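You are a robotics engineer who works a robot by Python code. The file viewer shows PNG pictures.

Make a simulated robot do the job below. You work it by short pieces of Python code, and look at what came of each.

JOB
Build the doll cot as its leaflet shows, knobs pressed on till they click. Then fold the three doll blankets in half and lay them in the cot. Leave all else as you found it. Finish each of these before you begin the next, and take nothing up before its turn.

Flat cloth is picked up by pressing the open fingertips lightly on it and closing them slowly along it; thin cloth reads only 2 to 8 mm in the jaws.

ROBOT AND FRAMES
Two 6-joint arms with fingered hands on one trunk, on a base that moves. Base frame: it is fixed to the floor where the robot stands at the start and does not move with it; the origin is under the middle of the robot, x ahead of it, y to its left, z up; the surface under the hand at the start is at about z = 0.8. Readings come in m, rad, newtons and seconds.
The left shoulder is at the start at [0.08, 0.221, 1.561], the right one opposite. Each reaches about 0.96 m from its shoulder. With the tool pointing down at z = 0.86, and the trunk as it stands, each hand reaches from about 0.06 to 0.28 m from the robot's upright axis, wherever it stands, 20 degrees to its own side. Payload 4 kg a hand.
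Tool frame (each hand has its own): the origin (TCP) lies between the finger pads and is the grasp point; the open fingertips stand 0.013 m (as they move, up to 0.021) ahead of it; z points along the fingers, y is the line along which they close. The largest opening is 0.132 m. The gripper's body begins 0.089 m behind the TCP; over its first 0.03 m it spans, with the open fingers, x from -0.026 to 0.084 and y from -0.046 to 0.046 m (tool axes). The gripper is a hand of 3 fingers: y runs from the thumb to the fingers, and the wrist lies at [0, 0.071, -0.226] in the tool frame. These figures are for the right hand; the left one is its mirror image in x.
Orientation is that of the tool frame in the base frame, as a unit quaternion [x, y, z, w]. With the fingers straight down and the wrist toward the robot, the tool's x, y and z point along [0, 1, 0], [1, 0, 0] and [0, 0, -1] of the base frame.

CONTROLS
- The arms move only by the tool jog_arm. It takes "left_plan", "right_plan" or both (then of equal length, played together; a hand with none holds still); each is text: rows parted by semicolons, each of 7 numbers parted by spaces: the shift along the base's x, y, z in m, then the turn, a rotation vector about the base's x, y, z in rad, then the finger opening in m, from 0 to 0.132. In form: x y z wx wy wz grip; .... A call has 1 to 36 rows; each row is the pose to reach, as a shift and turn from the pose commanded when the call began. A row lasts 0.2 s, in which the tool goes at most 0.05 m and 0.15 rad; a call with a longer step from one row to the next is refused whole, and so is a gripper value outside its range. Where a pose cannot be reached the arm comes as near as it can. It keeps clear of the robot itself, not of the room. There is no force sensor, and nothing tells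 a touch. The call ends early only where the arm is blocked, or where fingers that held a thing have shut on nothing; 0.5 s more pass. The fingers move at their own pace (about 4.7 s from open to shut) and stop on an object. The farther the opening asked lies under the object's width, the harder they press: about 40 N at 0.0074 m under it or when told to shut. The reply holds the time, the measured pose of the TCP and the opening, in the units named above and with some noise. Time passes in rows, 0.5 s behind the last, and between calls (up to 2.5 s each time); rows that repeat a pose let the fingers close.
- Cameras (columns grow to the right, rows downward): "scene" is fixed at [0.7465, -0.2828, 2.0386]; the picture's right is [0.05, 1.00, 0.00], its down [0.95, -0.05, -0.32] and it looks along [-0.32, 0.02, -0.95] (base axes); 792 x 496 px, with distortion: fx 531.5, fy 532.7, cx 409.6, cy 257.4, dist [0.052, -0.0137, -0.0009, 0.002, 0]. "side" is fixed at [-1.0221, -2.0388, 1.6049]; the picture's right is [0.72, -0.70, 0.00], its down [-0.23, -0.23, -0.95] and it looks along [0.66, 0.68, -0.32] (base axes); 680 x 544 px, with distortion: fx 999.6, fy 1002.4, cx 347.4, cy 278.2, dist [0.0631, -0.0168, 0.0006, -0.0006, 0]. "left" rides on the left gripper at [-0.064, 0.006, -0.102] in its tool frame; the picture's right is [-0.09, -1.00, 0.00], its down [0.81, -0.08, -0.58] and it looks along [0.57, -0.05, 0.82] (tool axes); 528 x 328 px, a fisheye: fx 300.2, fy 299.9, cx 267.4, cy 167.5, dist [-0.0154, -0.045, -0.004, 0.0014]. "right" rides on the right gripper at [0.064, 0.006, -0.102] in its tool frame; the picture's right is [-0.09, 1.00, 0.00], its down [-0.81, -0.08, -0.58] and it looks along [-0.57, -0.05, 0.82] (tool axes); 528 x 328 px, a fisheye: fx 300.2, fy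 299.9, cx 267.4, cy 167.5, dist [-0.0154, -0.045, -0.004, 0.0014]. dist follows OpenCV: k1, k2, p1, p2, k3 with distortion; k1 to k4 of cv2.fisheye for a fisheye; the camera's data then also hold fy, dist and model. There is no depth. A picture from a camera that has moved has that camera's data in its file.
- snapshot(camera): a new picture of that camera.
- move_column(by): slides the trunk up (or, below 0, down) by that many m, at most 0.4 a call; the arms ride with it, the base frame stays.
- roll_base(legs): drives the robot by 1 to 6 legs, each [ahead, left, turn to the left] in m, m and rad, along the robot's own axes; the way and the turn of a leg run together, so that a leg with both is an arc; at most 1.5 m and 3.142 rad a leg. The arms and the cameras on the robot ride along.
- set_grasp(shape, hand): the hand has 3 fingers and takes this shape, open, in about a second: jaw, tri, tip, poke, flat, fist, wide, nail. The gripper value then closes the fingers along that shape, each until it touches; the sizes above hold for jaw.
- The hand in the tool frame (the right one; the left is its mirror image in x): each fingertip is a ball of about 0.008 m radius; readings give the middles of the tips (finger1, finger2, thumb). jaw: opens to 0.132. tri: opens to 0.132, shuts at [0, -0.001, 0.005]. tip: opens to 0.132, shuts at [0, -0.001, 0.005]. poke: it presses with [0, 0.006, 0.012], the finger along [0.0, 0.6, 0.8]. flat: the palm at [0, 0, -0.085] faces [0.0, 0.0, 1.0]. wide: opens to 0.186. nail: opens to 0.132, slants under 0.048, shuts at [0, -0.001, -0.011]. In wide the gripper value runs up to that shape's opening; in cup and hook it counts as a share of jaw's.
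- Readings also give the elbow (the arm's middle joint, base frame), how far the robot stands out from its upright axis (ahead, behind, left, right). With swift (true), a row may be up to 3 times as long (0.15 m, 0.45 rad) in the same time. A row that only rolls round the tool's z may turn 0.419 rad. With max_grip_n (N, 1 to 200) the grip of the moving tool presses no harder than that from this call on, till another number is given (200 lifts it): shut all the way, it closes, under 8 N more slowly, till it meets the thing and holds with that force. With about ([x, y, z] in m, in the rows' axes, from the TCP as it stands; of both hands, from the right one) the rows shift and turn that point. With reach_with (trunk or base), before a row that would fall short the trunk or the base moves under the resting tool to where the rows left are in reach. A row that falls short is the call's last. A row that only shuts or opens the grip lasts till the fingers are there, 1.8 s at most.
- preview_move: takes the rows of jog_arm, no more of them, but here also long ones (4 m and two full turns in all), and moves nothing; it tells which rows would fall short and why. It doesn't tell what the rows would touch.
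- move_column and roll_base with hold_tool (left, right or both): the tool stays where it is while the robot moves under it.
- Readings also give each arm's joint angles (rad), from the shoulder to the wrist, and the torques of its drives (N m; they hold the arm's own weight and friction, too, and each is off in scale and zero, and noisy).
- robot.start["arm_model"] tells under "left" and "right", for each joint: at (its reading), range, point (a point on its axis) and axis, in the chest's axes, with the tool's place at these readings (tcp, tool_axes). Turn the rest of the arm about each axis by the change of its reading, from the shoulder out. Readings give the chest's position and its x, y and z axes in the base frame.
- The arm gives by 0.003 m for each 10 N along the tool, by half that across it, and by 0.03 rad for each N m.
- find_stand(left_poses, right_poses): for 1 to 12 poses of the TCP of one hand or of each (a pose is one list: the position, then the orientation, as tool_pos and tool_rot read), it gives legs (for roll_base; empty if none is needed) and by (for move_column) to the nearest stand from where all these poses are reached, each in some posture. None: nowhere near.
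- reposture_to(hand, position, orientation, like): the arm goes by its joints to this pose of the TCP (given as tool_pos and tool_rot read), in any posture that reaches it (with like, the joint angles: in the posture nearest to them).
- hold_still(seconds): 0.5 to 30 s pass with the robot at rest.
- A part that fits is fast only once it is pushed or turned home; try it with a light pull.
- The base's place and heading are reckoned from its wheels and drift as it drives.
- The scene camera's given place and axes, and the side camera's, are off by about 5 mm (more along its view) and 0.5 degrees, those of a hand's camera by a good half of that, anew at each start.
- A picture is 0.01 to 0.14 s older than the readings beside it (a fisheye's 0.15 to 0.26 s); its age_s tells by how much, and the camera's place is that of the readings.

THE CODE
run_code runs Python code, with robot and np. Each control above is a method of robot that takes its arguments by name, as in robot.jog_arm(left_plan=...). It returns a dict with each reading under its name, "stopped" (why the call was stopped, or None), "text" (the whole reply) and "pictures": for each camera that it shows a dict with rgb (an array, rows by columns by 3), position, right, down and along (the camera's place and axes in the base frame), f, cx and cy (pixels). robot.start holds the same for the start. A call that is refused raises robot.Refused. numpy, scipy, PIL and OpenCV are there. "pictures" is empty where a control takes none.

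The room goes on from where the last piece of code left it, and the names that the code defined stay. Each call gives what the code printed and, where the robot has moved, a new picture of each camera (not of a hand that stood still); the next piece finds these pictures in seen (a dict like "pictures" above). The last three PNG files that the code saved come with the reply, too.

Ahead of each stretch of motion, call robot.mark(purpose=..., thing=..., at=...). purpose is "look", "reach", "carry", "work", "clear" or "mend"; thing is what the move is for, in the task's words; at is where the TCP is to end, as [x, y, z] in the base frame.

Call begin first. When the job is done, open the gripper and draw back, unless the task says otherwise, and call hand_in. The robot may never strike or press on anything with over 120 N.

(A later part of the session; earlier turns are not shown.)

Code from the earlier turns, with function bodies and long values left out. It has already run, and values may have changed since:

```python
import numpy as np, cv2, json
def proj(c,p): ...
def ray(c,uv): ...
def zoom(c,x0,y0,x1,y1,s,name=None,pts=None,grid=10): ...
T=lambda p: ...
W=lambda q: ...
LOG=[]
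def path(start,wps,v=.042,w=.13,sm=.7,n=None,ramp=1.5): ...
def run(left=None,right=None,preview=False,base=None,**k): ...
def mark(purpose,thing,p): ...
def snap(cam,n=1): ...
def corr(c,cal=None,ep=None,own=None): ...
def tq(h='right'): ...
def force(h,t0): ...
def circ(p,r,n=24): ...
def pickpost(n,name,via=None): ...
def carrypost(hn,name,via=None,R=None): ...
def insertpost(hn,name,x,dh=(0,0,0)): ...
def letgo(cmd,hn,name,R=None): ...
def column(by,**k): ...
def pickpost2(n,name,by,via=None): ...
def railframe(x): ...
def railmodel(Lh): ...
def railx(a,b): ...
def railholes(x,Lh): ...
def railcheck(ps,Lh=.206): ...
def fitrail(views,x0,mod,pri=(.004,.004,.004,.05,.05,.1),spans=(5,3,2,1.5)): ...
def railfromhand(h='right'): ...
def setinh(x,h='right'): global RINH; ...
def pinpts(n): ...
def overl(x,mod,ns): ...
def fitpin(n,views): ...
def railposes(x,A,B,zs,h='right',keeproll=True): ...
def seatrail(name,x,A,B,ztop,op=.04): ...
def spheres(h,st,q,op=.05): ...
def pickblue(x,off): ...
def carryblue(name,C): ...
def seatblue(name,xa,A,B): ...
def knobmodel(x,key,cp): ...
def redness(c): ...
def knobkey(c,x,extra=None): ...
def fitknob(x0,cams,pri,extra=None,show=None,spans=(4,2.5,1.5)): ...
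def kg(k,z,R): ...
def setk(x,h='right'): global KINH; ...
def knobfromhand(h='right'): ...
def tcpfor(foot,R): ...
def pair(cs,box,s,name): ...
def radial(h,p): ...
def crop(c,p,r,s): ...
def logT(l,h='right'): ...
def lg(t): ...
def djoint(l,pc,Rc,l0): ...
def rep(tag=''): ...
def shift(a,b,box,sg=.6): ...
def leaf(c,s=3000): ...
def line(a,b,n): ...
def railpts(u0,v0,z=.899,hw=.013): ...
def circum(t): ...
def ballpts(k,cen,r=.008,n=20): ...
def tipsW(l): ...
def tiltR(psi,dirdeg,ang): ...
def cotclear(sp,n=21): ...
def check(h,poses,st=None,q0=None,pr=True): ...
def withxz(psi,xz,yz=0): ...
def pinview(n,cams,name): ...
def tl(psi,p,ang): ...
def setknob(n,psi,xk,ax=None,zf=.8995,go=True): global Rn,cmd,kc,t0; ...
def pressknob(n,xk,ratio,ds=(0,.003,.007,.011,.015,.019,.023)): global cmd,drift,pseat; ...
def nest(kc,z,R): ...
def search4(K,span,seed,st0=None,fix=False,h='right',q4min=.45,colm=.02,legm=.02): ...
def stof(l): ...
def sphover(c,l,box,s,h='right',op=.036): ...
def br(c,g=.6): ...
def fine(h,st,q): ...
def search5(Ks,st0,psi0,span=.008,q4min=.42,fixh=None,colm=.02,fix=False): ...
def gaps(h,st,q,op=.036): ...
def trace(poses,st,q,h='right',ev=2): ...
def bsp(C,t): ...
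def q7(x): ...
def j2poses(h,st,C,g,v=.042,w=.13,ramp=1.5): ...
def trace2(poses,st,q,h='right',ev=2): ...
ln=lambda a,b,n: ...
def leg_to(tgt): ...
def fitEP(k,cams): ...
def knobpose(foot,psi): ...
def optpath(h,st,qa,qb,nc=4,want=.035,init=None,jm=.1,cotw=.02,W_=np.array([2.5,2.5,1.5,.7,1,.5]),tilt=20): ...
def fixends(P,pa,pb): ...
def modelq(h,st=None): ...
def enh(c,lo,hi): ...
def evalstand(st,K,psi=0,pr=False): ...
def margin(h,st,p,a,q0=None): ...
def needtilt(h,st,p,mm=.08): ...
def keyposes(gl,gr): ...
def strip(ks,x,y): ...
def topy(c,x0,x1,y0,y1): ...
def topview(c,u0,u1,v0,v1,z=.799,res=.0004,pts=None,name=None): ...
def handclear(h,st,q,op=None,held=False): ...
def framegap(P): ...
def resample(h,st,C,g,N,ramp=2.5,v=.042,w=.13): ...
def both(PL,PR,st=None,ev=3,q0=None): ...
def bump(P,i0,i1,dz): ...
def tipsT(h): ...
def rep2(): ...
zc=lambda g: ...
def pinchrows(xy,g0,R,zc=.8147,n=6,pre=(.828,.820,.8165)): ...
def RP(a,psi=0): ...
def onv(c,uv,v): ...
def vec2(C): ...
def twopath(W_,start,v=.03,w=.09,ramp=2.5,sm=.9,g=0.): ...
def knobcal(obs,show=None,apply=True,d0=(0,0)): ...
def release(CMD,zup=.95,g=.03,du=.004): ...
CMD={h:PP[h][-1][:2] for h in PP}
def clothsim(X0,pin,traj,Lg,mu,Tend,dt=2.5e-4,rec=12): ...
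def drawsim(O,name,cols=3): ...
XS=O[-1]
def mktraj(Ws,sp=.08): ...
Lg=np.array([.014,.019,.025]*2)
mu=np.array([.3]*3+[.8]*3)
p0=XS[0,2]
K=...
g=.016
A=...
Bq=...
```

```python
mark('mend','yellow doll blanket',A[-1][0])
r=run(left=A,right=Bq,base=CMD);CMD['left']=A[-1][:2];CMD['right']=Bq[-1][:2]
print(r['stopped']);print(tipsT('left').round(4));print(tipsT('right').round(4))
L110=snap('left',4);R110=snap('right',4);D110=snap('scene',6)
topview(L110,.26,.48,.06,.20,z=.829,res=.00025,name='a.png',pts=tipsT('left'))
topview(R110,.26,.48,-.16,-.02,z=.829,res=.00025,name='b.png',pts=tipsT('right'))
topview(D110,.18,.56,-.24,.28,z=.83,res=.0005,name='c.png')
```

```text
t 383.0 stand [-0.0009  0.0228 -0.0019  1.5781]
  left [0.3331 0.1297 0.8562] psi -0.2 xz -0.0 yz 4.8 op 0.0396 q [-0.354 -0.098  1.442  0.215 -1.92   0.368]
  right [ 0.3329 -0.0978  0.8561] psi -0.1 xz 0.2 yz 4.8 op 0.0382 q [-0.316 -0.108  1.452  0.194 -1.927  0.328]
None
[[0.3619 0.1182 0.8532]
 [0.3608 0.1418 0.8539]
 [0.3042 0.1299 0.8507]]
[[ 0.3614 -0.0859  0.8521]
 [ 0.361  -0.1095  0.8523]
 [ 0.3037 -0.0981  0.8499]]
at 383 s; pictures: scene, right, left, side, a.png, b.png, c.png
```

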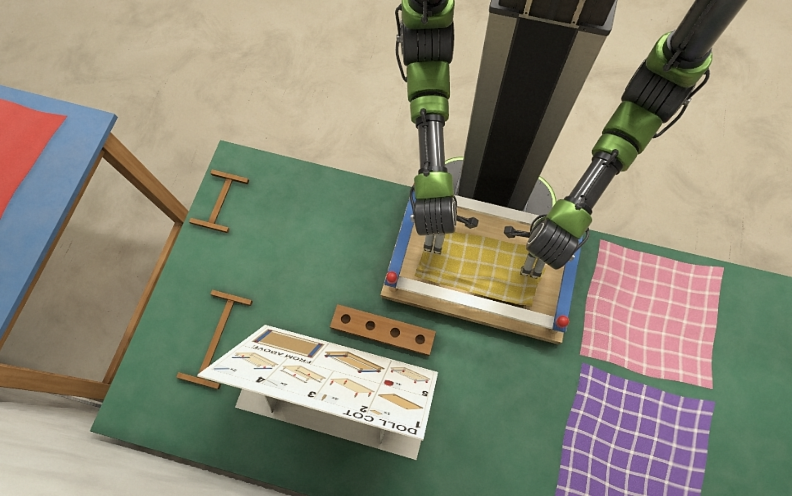

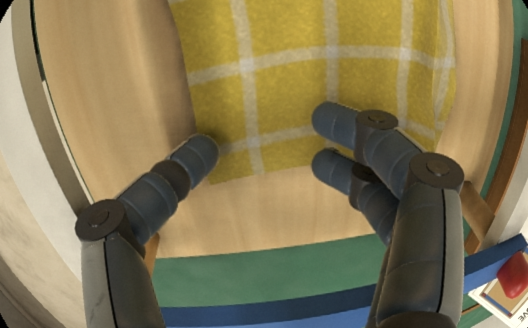

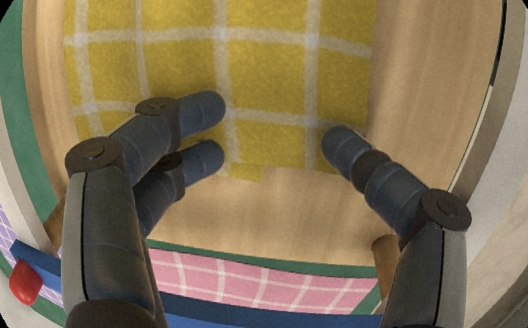

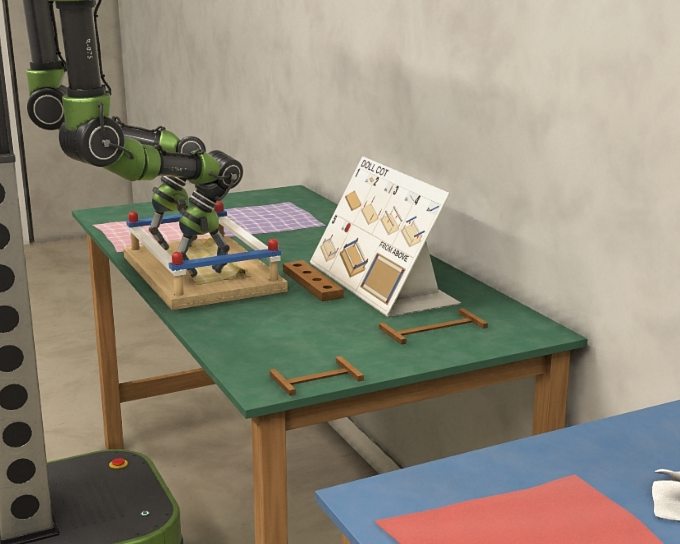

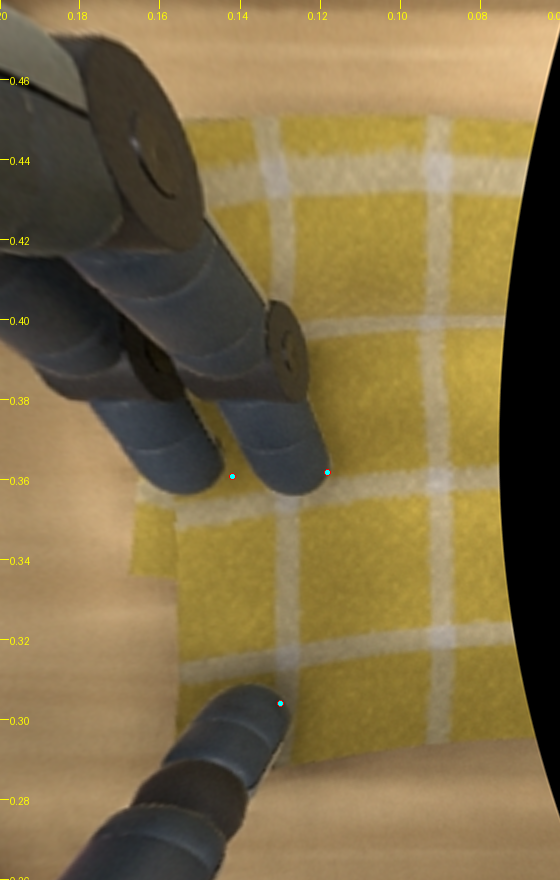

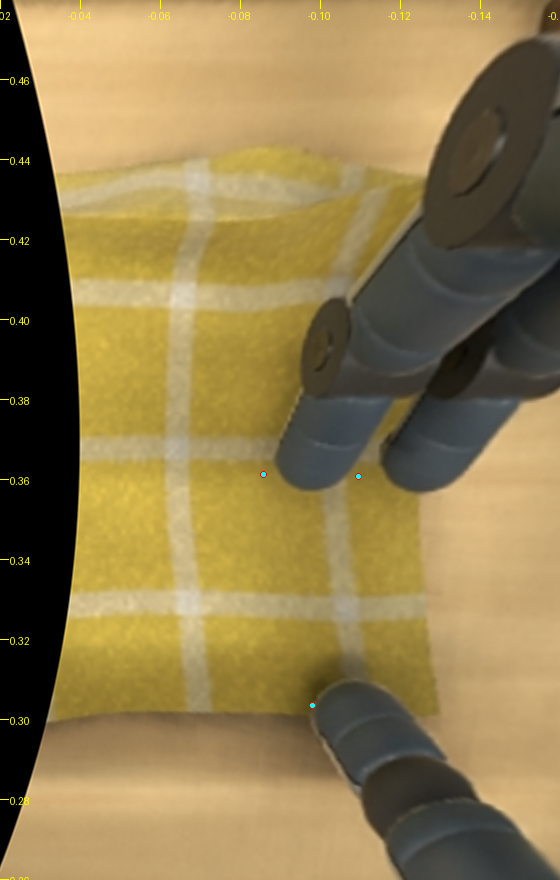

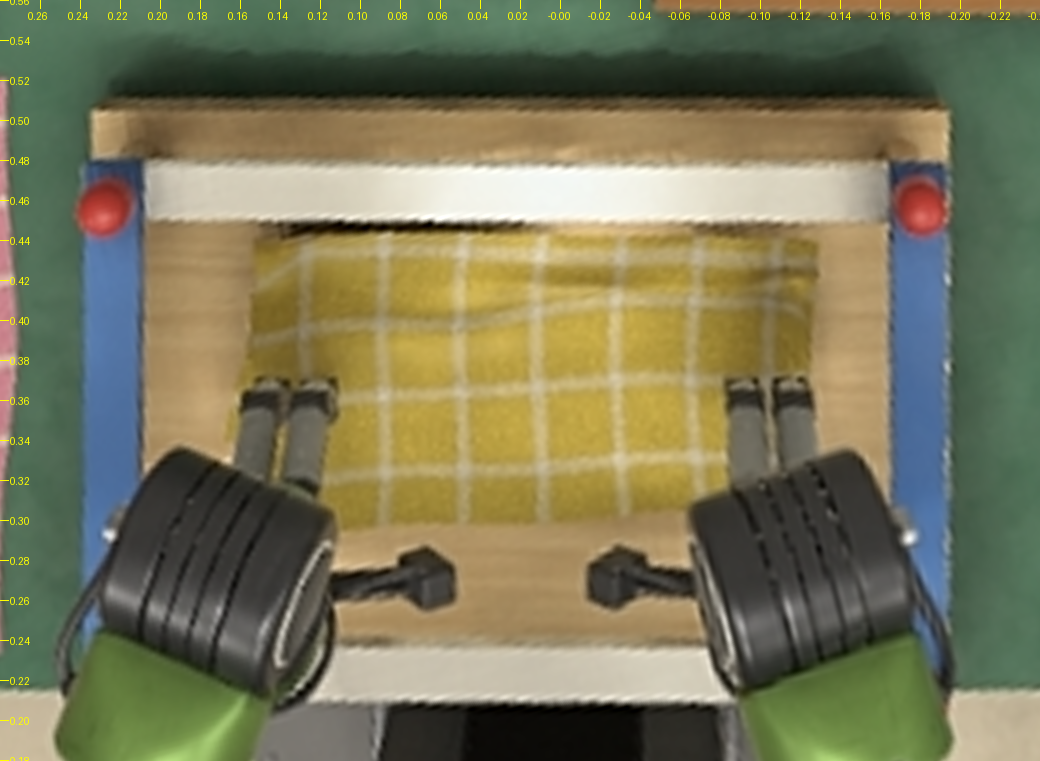

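```python
def edgepinch(u,v,g0,zc=.8428):
    R=RP(3);P=[(np.array([u,v,z]),R,g0) for z in(.850,.845,zc,zc)]
    for i,gg in enumerate(np.linspace(g0,.013,7)[1:]): P.append((np.array([u+.001*(i+1),v,zc]),R,gg))
    return P+[(np.array([u+.006,v,zc+dz]),R,0.) for dz in(.0003,.0008,.0012,.0012)]
A=edgepinch(.3285,.132,.039);Bq=edgepinch(.335,-.097,.041)
q=both(A,Bq,ev=0)
mark('mend','yellow doll blanket',A[-1][0])
r=run(left=A,right=Bq,base=CMD,max_grip_n=20);CMD['left']=A[-1][:2];CMD['right']=Bq[-1][:2]
print(r['stopped']);print(tipsT('left').round(4));print(tipsT('right').round(4))
L111=snap('left',4);R111=snap('right',4);D111=snap('scene',6)
zoom(L111,130,30,430,230,3.2,'a.png',grid=0);zoom(R111,100,30,400,230,3.2,'b.png',grid=0)
topview(D111,.18,.56,-.24,.28,z=.83,res=.0005,name='c.png')
```

```text
{'aa': 0.059, 'frame': 0.004, 'leaf': 0.262, 'm': 0.074, 'e': 0.0}
t 387.1 stand [-0.0012  0.0228 -0.0019  1.5781]
  left [0.3348 0.13   0.8442] psi -0.1 xz 0.2 yz 3.1 op 0.0 q [-0.347 -0.061  1.361  0.215 -1.908  0.356]
  right [ 0.3407 -0.099   0.8441] psi -0.1 xz 0.1 yz 2.9 op 0.0086 q [-0.3   -0.054  1.354  0.19  -1.918  0.307]
None
[[0.3371 0.1178 0.8405]
 [0.3373 0.1425 0.8397]
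 [0.3334 0.1305 0.8409]]
[[ 0.3504 -0.0874  0.8399]
 [ 0.3492 -0.1112  0.841 ]
 [ 0.3336 -0.0993  0.8423]]
at 387 s; pictures: scene, right, left, side, a.png, b.png, c.png
```

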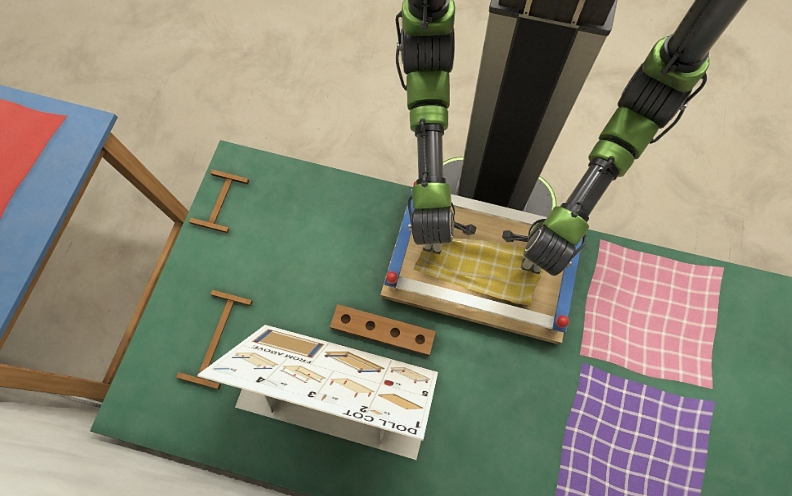

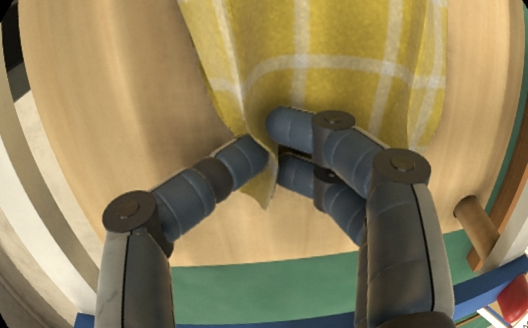

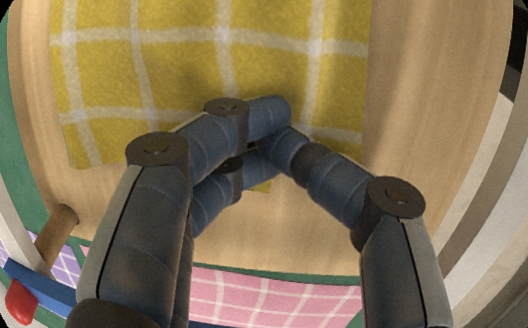

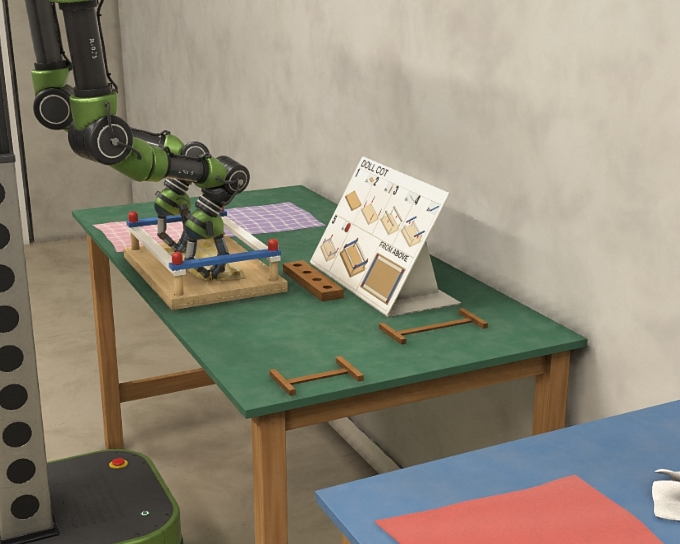

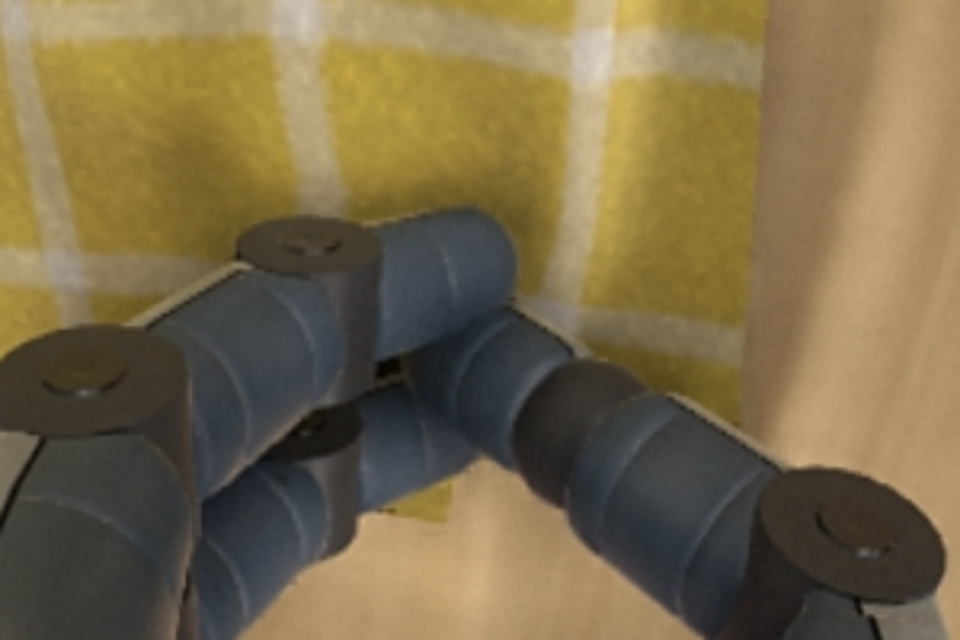

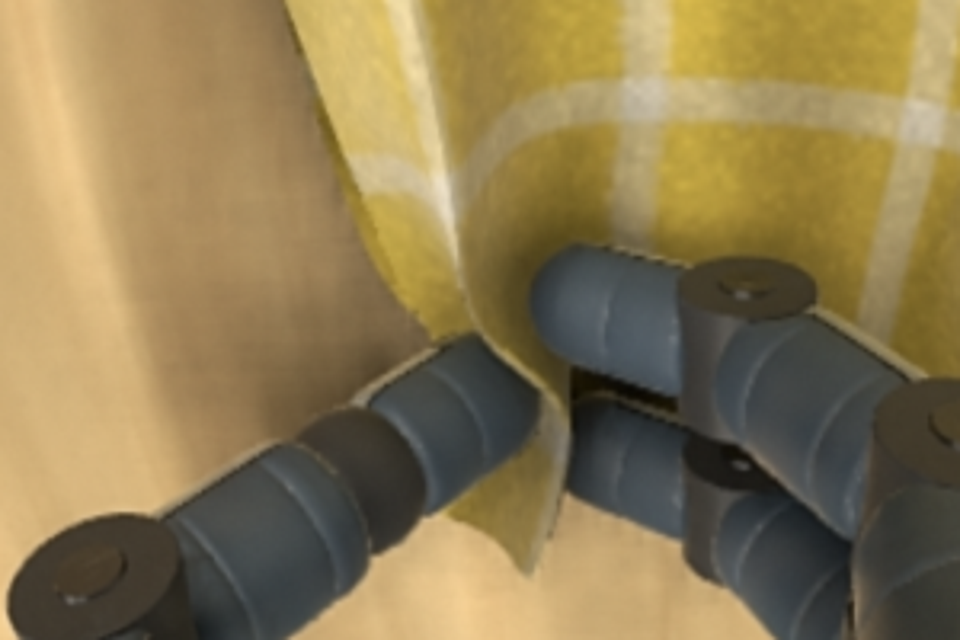

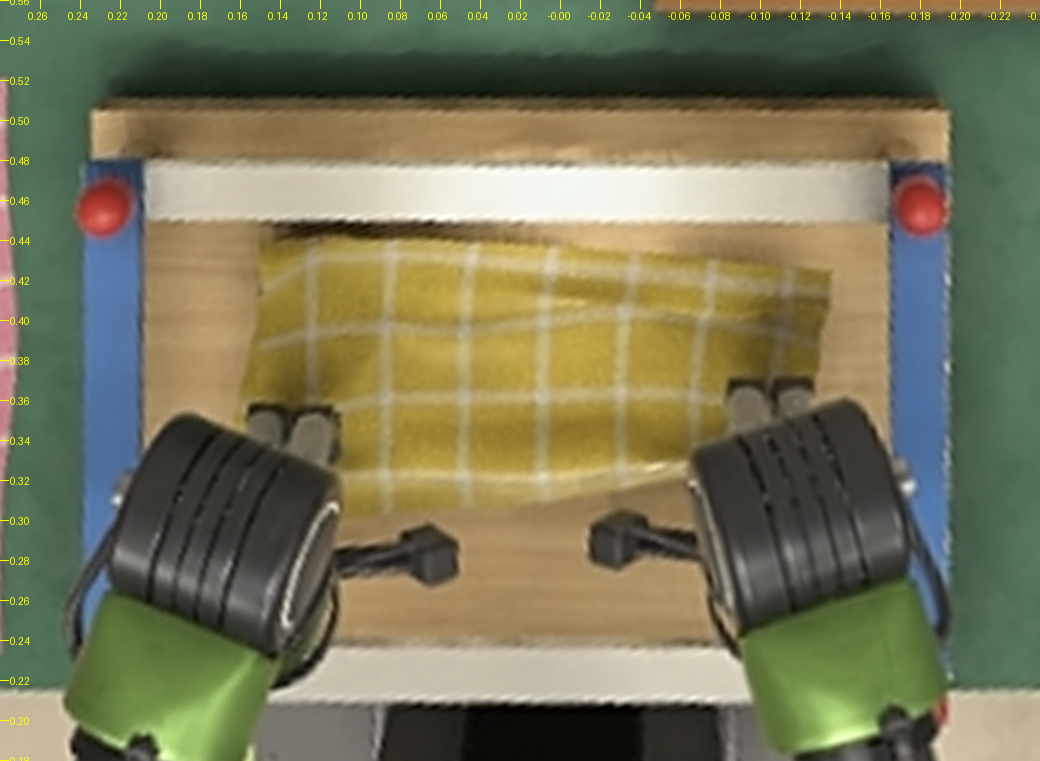

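```python
topview(L111,.26,.48,.06,.20,z=.829,res=.00025,name='a.png',pts=tipsT('left'))
topview(R111,.26,.48,-.16,-.02,z=.829,res=.00025,name='b.png',pts=tipsT('right'))
print(type(LOG),len(LOG))
for x in LOG[-40:]:
    try: print(x['time'] if 'time' in x else '',x.get('left_opening'),x.get('right_opening'))
    except Exception as e: print(str(x)[:200]);break
```

```text
<class 'list'> 141
 0.1319 0.016
 0.1319 0.0164
 0.1319 0.0166
 0.1319 0.0176
 0.1319 0.0164
 0.1319 0.0353
 0.1319 0.0178
 0.1319 0.0191
 0.1319 0.0187
 0.1319 0.041
 0.1319 0.041
 0.1319 0.041
 0.1319 0.0153
 0.1319 0.0153
 0.1319 0.0149
 0.1319 0.0149
 0.1319 0.0151
 0.1319 0.0189
 0.1319 0.0185
 0.1319 0.0445
 0.0808 0.0808
 0.0803 0.0805
 0.0151 0.0367
 0.0436 0.0104
 0.0068 0.0104
 0.1105 0.0754
 0.0385 0.0283
 0.0 0.0081
 0.0 0.0079
 0.0 0.0079
 0.0 0.0079
 0.0 0.0079
 0.0 0.0079
 0.0286 0.0286
 0.0153 0.0286
 0.016 0.0286
 0.0167 0.0286
 0.0157 0.0286
 0.0396 0.0382
 0.0 0.0086
at 387 s; pictures: a.png, b.png
```

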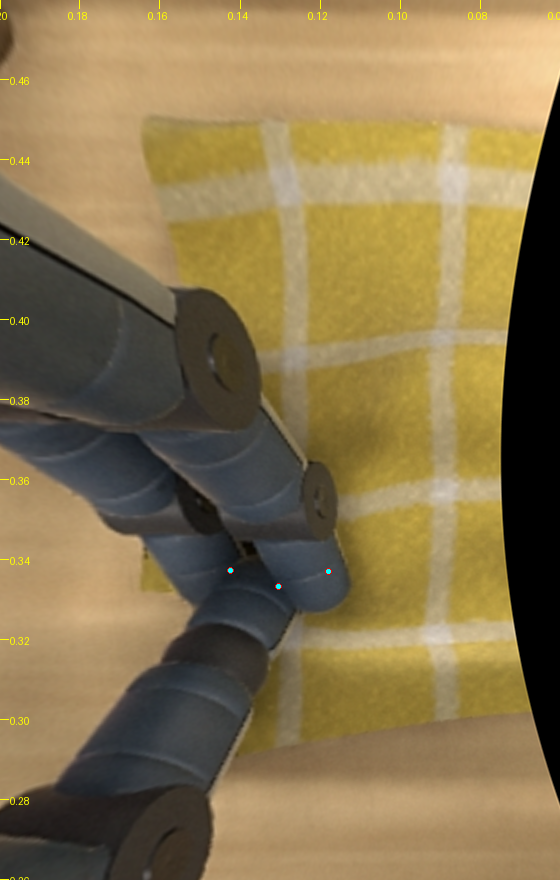

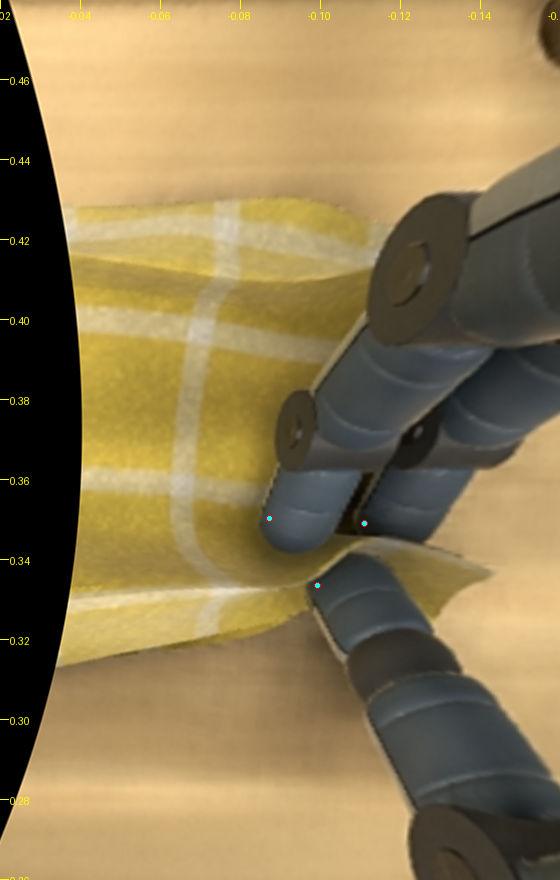

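```python
zoom(L110,380,150,528,300,5,'a.png',grid=10)
c=corr(L110)
# knuckle rim on the plane of the thumb's side
for uv in[(445,210),(470,212),(468,225)]:
    d=ray(c,uv);d=np.ravel(d);p0=T(c['position']);p1=T(c['position']+d);dd=p1-p0
    for vv in(.1297-.011,.1297-.009,.1297):
        t=(vv-p0[1])/dd[1];print(uv,round(vv,4),(p0+t*dd).round(4))
# rail inner edge in the same picture
pts=proj(c,W(np.array([[.262,v,z] for z in(.8745,.8875) for v in np.arange(.08,.2,.01)])))
zoom(L110,400,0,528,300,3,'b.png',pts=pts,grid=0)
```

```text
(445, 210) 0.1187 [0.277  0.1187 0.8955]
(445, 210) 0.1207 [0.2749 0.1207 0.8931]
(445, 210) 0.1297 [0.2653 0.1297 0.8822]
(470, 212) 0.1187 [0.266  0.1187 0.8955]
(470, 212) 0.1207 [0.2635 0.1207 0.8931]
(470, 212) 0.1297 [0.2519 0.1297 0.8822]
(468, 225) 0.1187 [0.2701 0.1187 0.9018]
(468, 225) 0.1207 [0.2677 0.1207 0.8996]
(468, 225) 0.1297 [0.2569 0.1297 0.8898]
at 387 s; pictures: a.png, b.png
```

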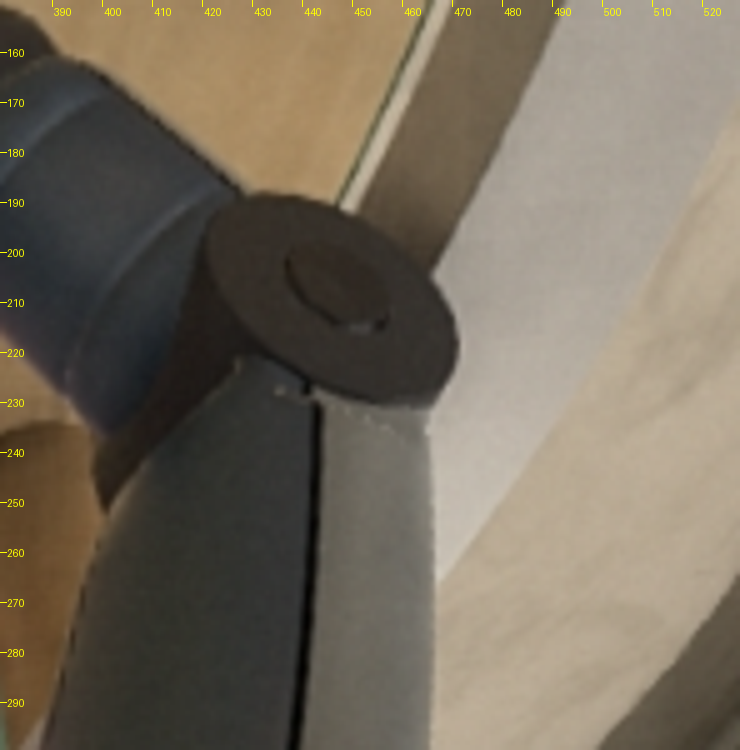

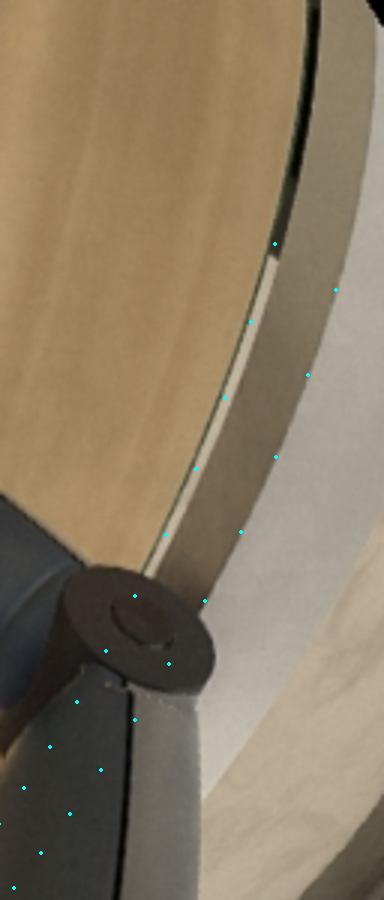

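```python
A=[(np.array([u,.132,z]),RP(a),gg) for u,z,a,gg in((.3345,.8412,4,0),(.338,.841,4,0),(.343,.841,4,0),(.347,.841,4,0),(.347,.847,4.5,0),(.344,.852,5,.012),(.339,.853,5,.024),(.335,.853,5.5,.034),(.334,.851,5.5,.04))]
mark('mend','yellow doll blanket',A[-1][0])
r=run(left=A,base=CMD);CMD['left']=A[-1][:2]
print(r['stopped']);print(tipsT('left').round(4))
L112=snap('left',4)
topview(L112,.26,.48,.06,.20,z=.829,res=.00025,name='a.png',pts=tipsT('left'))
```

```text
t 389.5 stand [-0.0011  0.0228 -0.0019  1.5781]
  left [0.3333 0.1304 0.8511] psi -0.2 xz 0.1 yz 5.4 op 0.0385 q [-0.356 -0.098  1.428  0.209 -1.895  0.365]
  right [ 0.3408 -0.0991  0.8441] psi -0.1 xz 0.1 yz 2.9 op 0.0086 q [-0.3   -0.054  1.354  0.19  -1.918  0.307]
None
[[0.3614 0.1181 0.8483]
 [0.3614 0.1418 0.8493]
 [0.3044 0.1304 0.8437]]
at 390 s; pictures: scene, left, side, a.png
```

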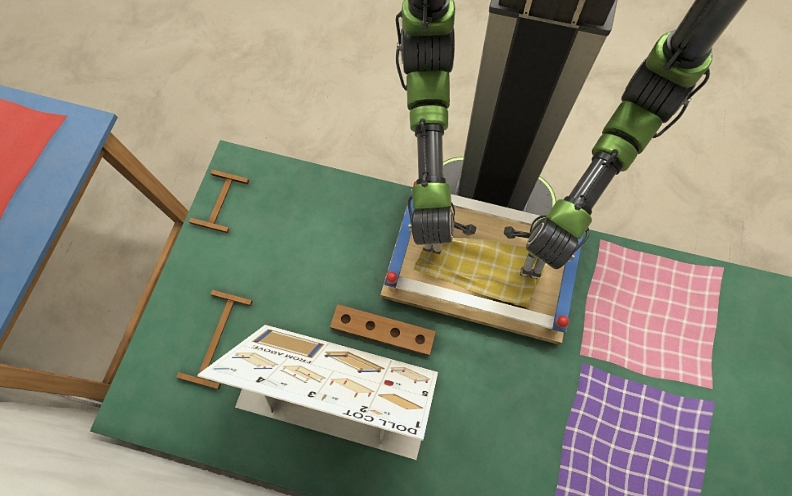

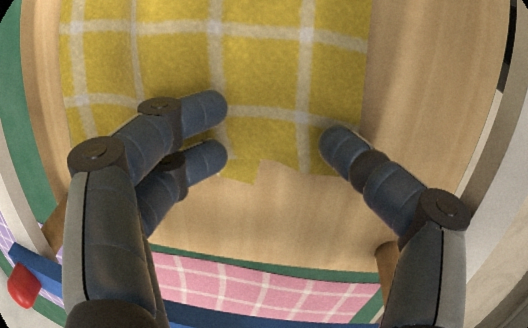

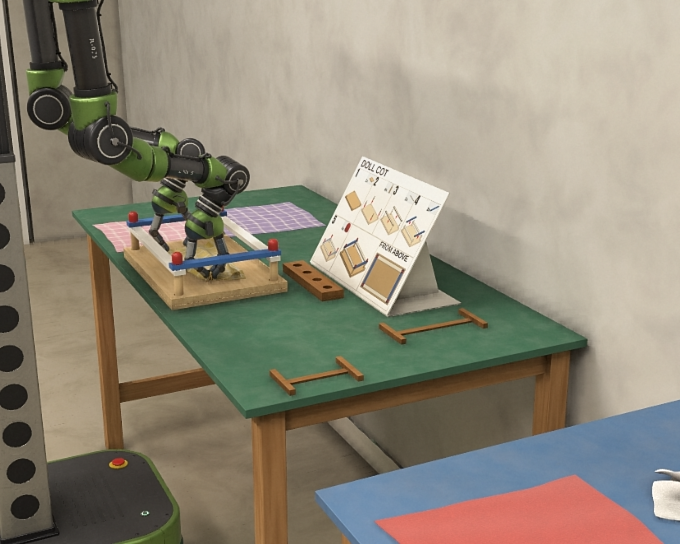

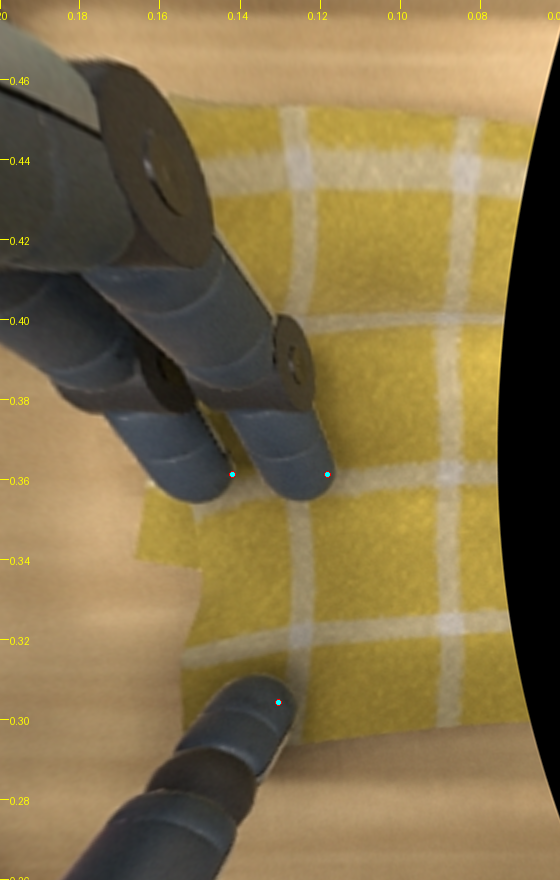

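```python
R=RP(3.5);u0=.3308;zc=.8407;g0=.039;v=.131
A=[(np.array([u0,v,z]),R,g0) for z in(.846,.842,zc,zc)]
for gg in np.linspace(g0,.013,7)[1:]: A.append((np.array([u0+(g0-gg)/2*.85,v,zc]),R,gg))
ue=A[-1][0][0];A+=[(np.array([ue+d,v,zc+dz]),R,0.) for d,dz in((.002,.0003),(.003,.0008),(.004,.0015),(.004,.002))]
mark('mend','yellow doll blanket',A[-1][0])
r=run(left=A,base=CMD,max_grip_n=20);CMD['left']=A[-1][:2]
print(r['stopped']);print(tipsT('left').round(4))
L113=snap('left',4);D113=snap('scene',6)
zoom(L113,130,30,430,230,3.2,'a.png',grid=0)
topview(L113,.26,.48,.06,.20,z=.829,res=.00025,name='b.png',pts=tipsT('left'))
topview(D113,.18,.56,-.24,.28,z=.83,res=.0005,name='c.png')
```

```text
t 392.7 stand [-0.0012  0.0227 -0.0019  1.5781]
  left [0.3453 0.1287 0.843 ] psi -0.1 xz 0.2 yz 3.5 op 0.009 q [-0.342 -0.037  1.333  0.209 -1.899  0.347]
  right [ 0.3407 -0.0985  0.8443] psi -0.1 xz 0.1 yz 2.9 op 0.0086 q [-0.302 -0.054  1.354  0.192 -1.918  0.309]
None
[[0.3529 0.1161 0.8406]
 [0.3542 0.1408 0.8406]
 [0.3394 0.1291 0.8429]]
at 393 s; pictures: scene, left, side, a.png, b.png, c.png
```

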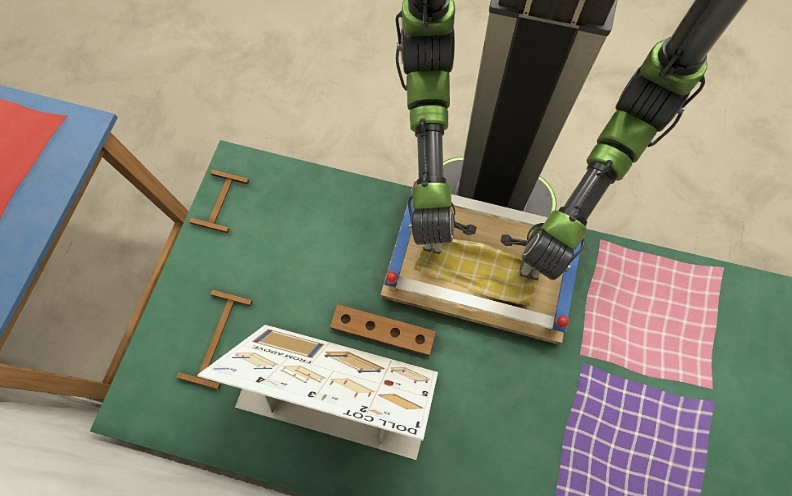

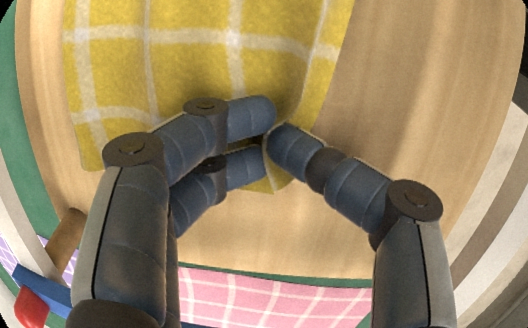

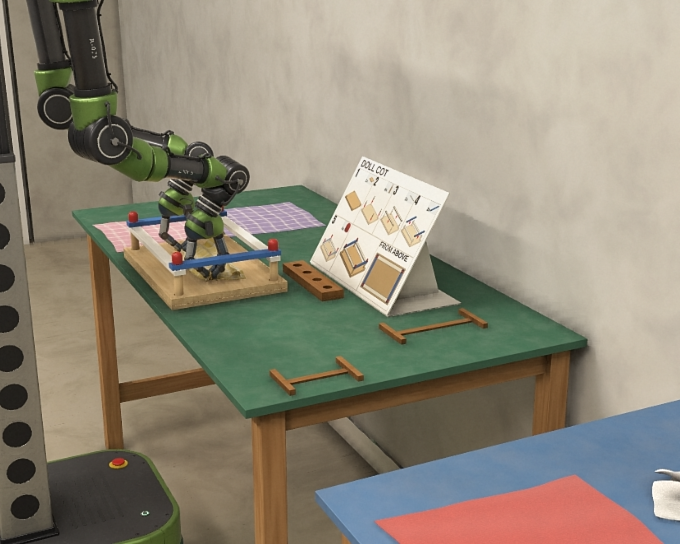

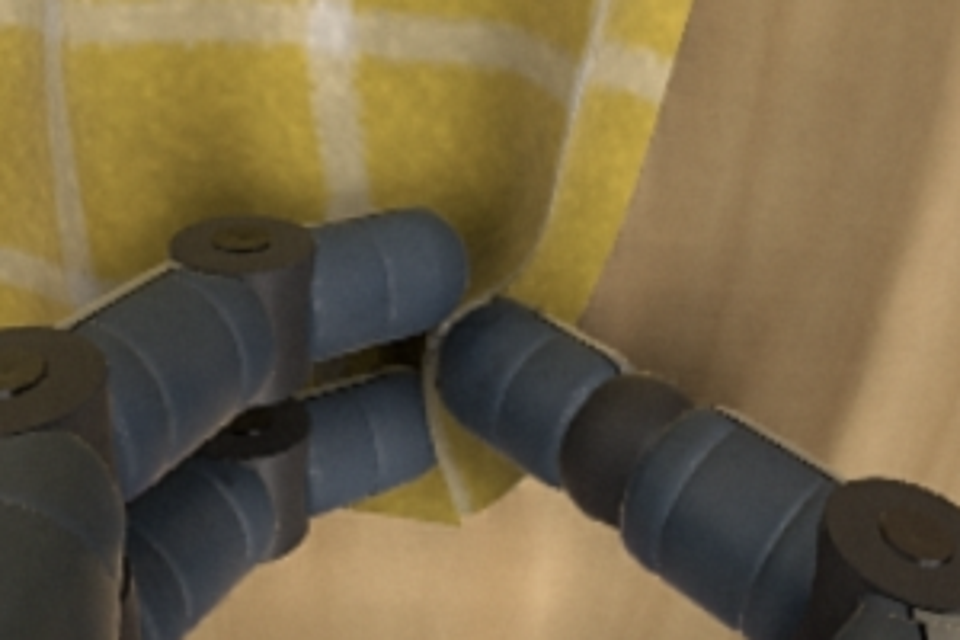

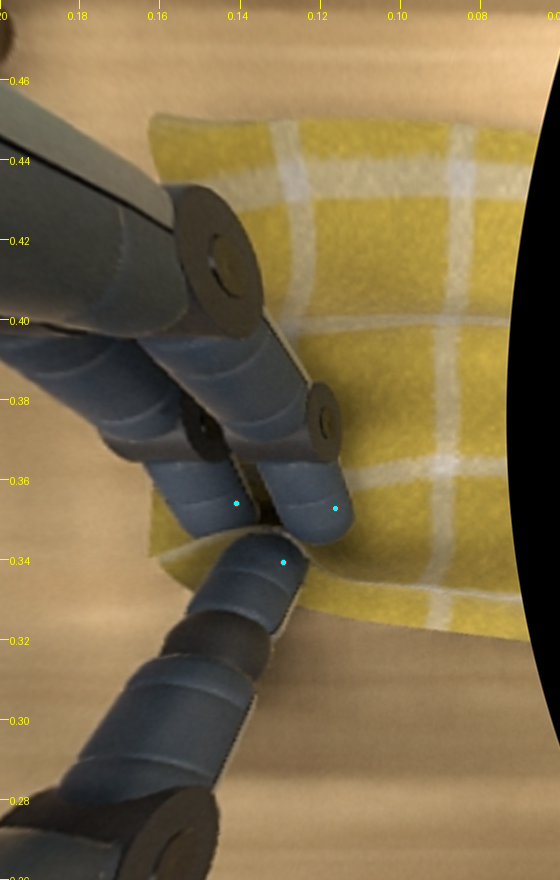

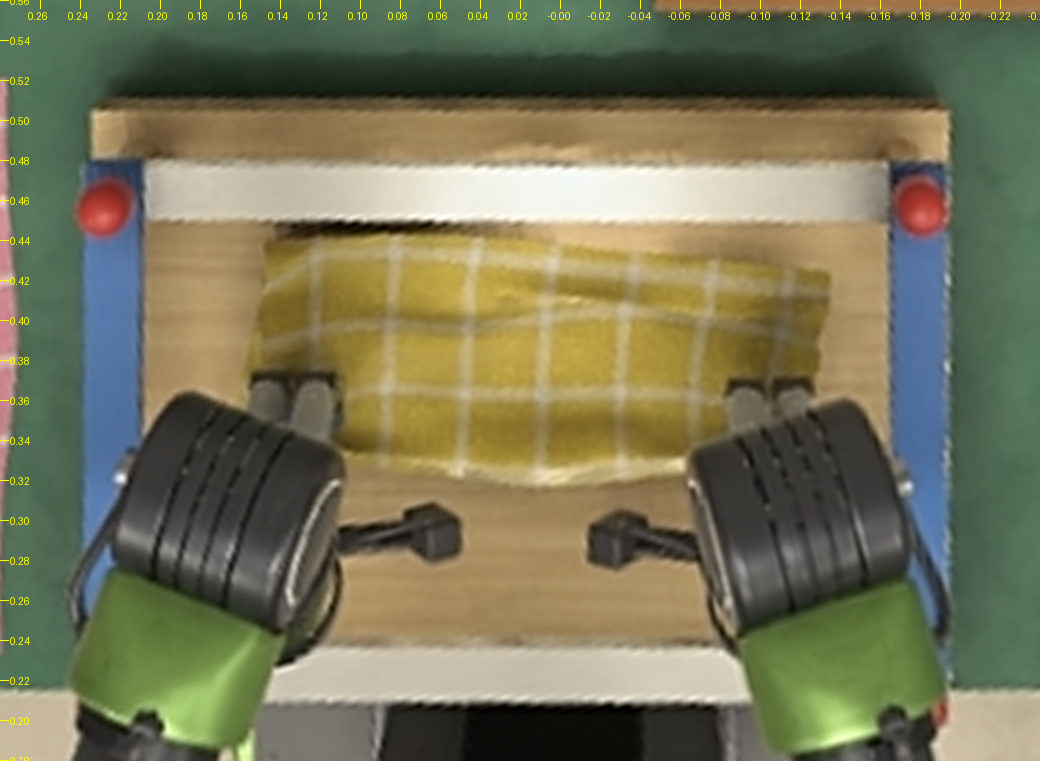

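```python
up=twopath([(.341,.016,.875,.875,10,.114,.002),(.338,.016,.925,.925,19,.114,.001)],CMD,v=.022,w=.07,ramp=1.5)
q=both(up['left'],up['right'],ev=2)
mark('mend','yellow doll blanket',up['left'][-1][0])
r=run(left=up['left'],right=up['right'],base=CMD)
for h in up: CMD[h]=up[h][-1][:2]
print(r['stopped'])
L114=snap('left',4);R114=snap('right',4);D114=snap('scene',6);S114=snap('side',4)
topview(D114,.18,.56,-.24,.28,z=.83,res=.0005,name='c.png')
zoom(S114,120,190,310,310,5,'b.png',grid=0)
```

```text
0 | [0.345 0.131 0.848] psi 0.0 xz 0.0 yz 4.4 m0.11 q4 1.36 fr 0.027 | [ 0.341 -0.097  0.849] psi 0.0 xz 0.0 yz 4.4 m0.10 q4 1.38 fr 0.023 aa 0.058
 2 | [0.342 0.13  0.882] psi 0.0 xz 0.0 yz 11.2 m0.11 q4 1.58 fr 0.034 | [ 0.339 -0.098  0.882] psi 0.0 xz 0.0 yz 11.2 m0.10 q4 1.60 fr 0.032 aa 0.058
 4 | [0.339 0.13  0.919] psi 0.0 xz 0.0 yz 17.9 m0.12 q4 1.78 fr 0.050 | [ 0.337 -0.098  0.919] psi 0.0 xz 0.0 yz 17.9 m0.12 q4 1.79 fr 0.041 aa 0.058
 5 | [0.339 0.13  0.925] psi 0.0 xz 0.0 yz 19.0 m0.12 q4 1.81 fr 0.052 | [ 0.337 -0.098  0.925] psi 0.0 xz 0.0 yz 19.0 m0.12 q4 1.82 fr 0.044 aa 0.058
{'aa': 0.058, 'frame': 0.023, 'leaf': 0.267, 'm': 0.095, 'e': 0.0}
t 394.6 stand [-0.0013  0.0228 -0.0019  1.5781]
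  left [0.339  0.1281 0.925 ] psi -0.2 xz 0.1 yz 18.9 op 0.0083 q [-0.426 -0.265  1.817  0.155 -1.885  0.449]
  right [ 0.3371 -0.0996  0.9247] psi -0.1 xz 0.3 yz 18.7 op 0.007 q [-0.368 -0.284  1.831  0.143 -1.89   0.387]
None
at 395 s; pictures: scene, right, left, side, c.png, b.png
```

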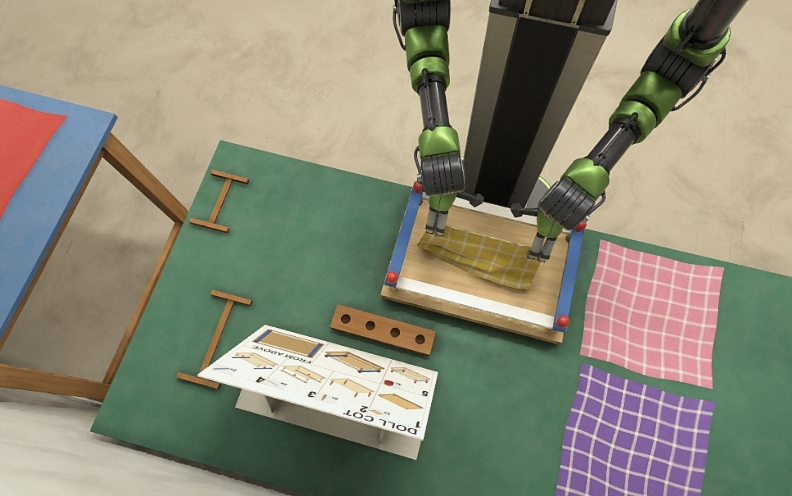

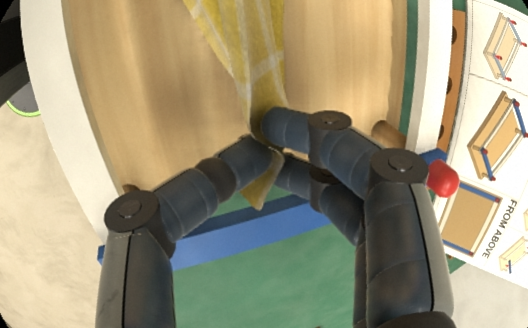

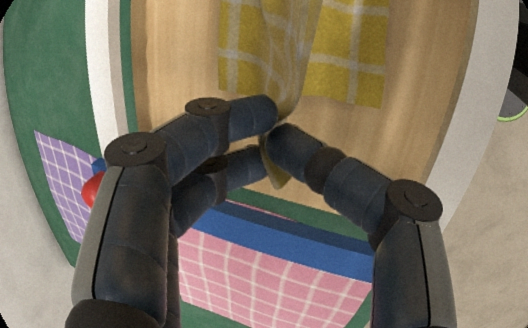

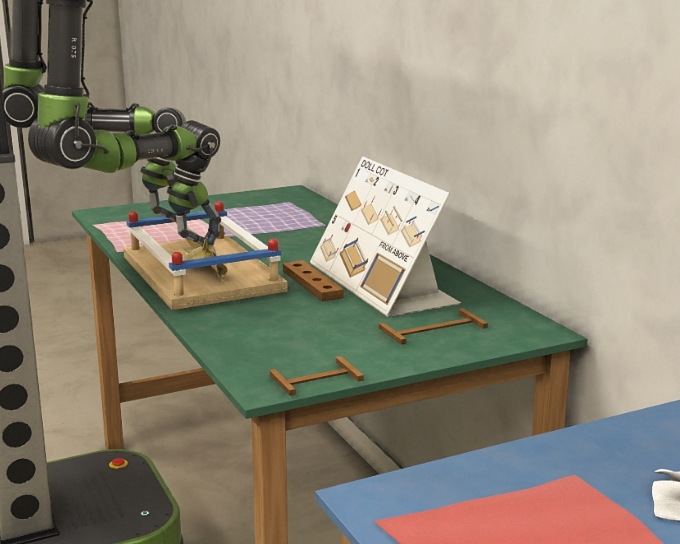

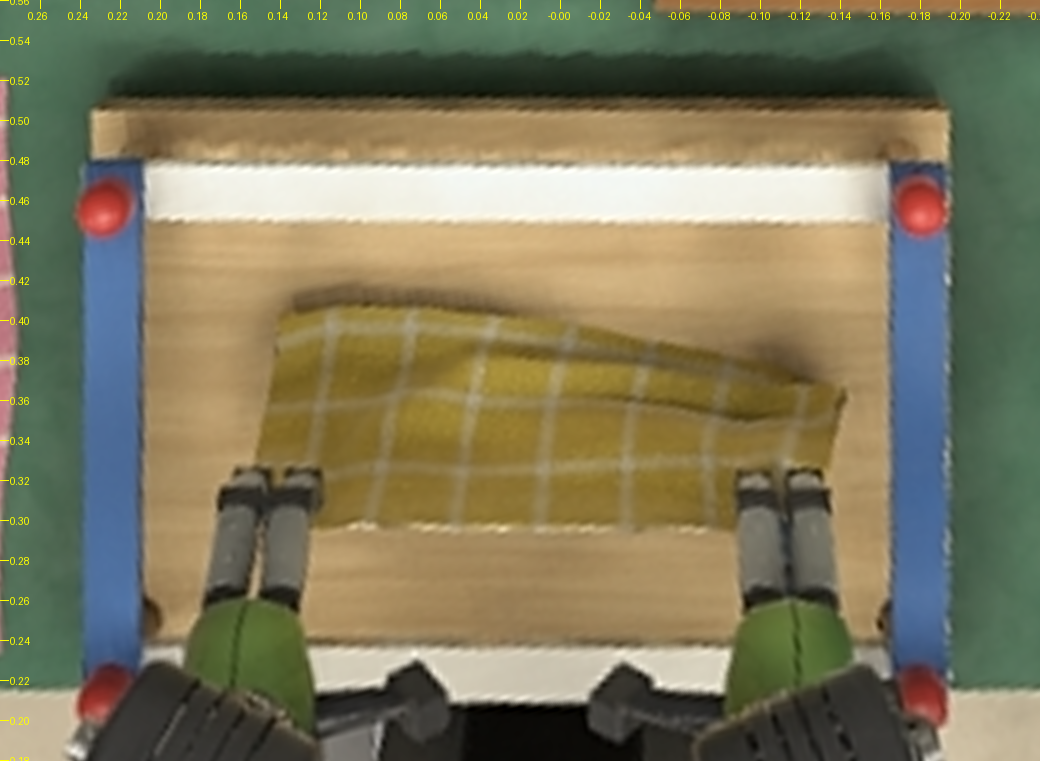

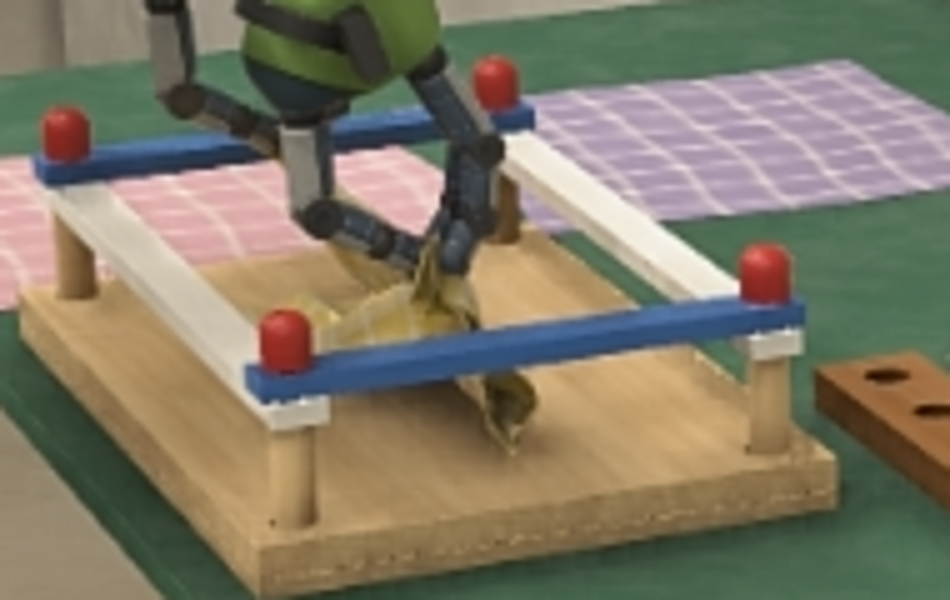

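```python
zoom(L114,190,0,420,200,4.5,'a.png',grid=20)
zoom(R114,160,0,390,220,4.2,'b.png',grid=20)
topview(L114,.26,.46,.04,.20,z=.827,res=.00025,name='c.png')
```

```text
at 395 s; pictures: a.png, b.png, c.png
```

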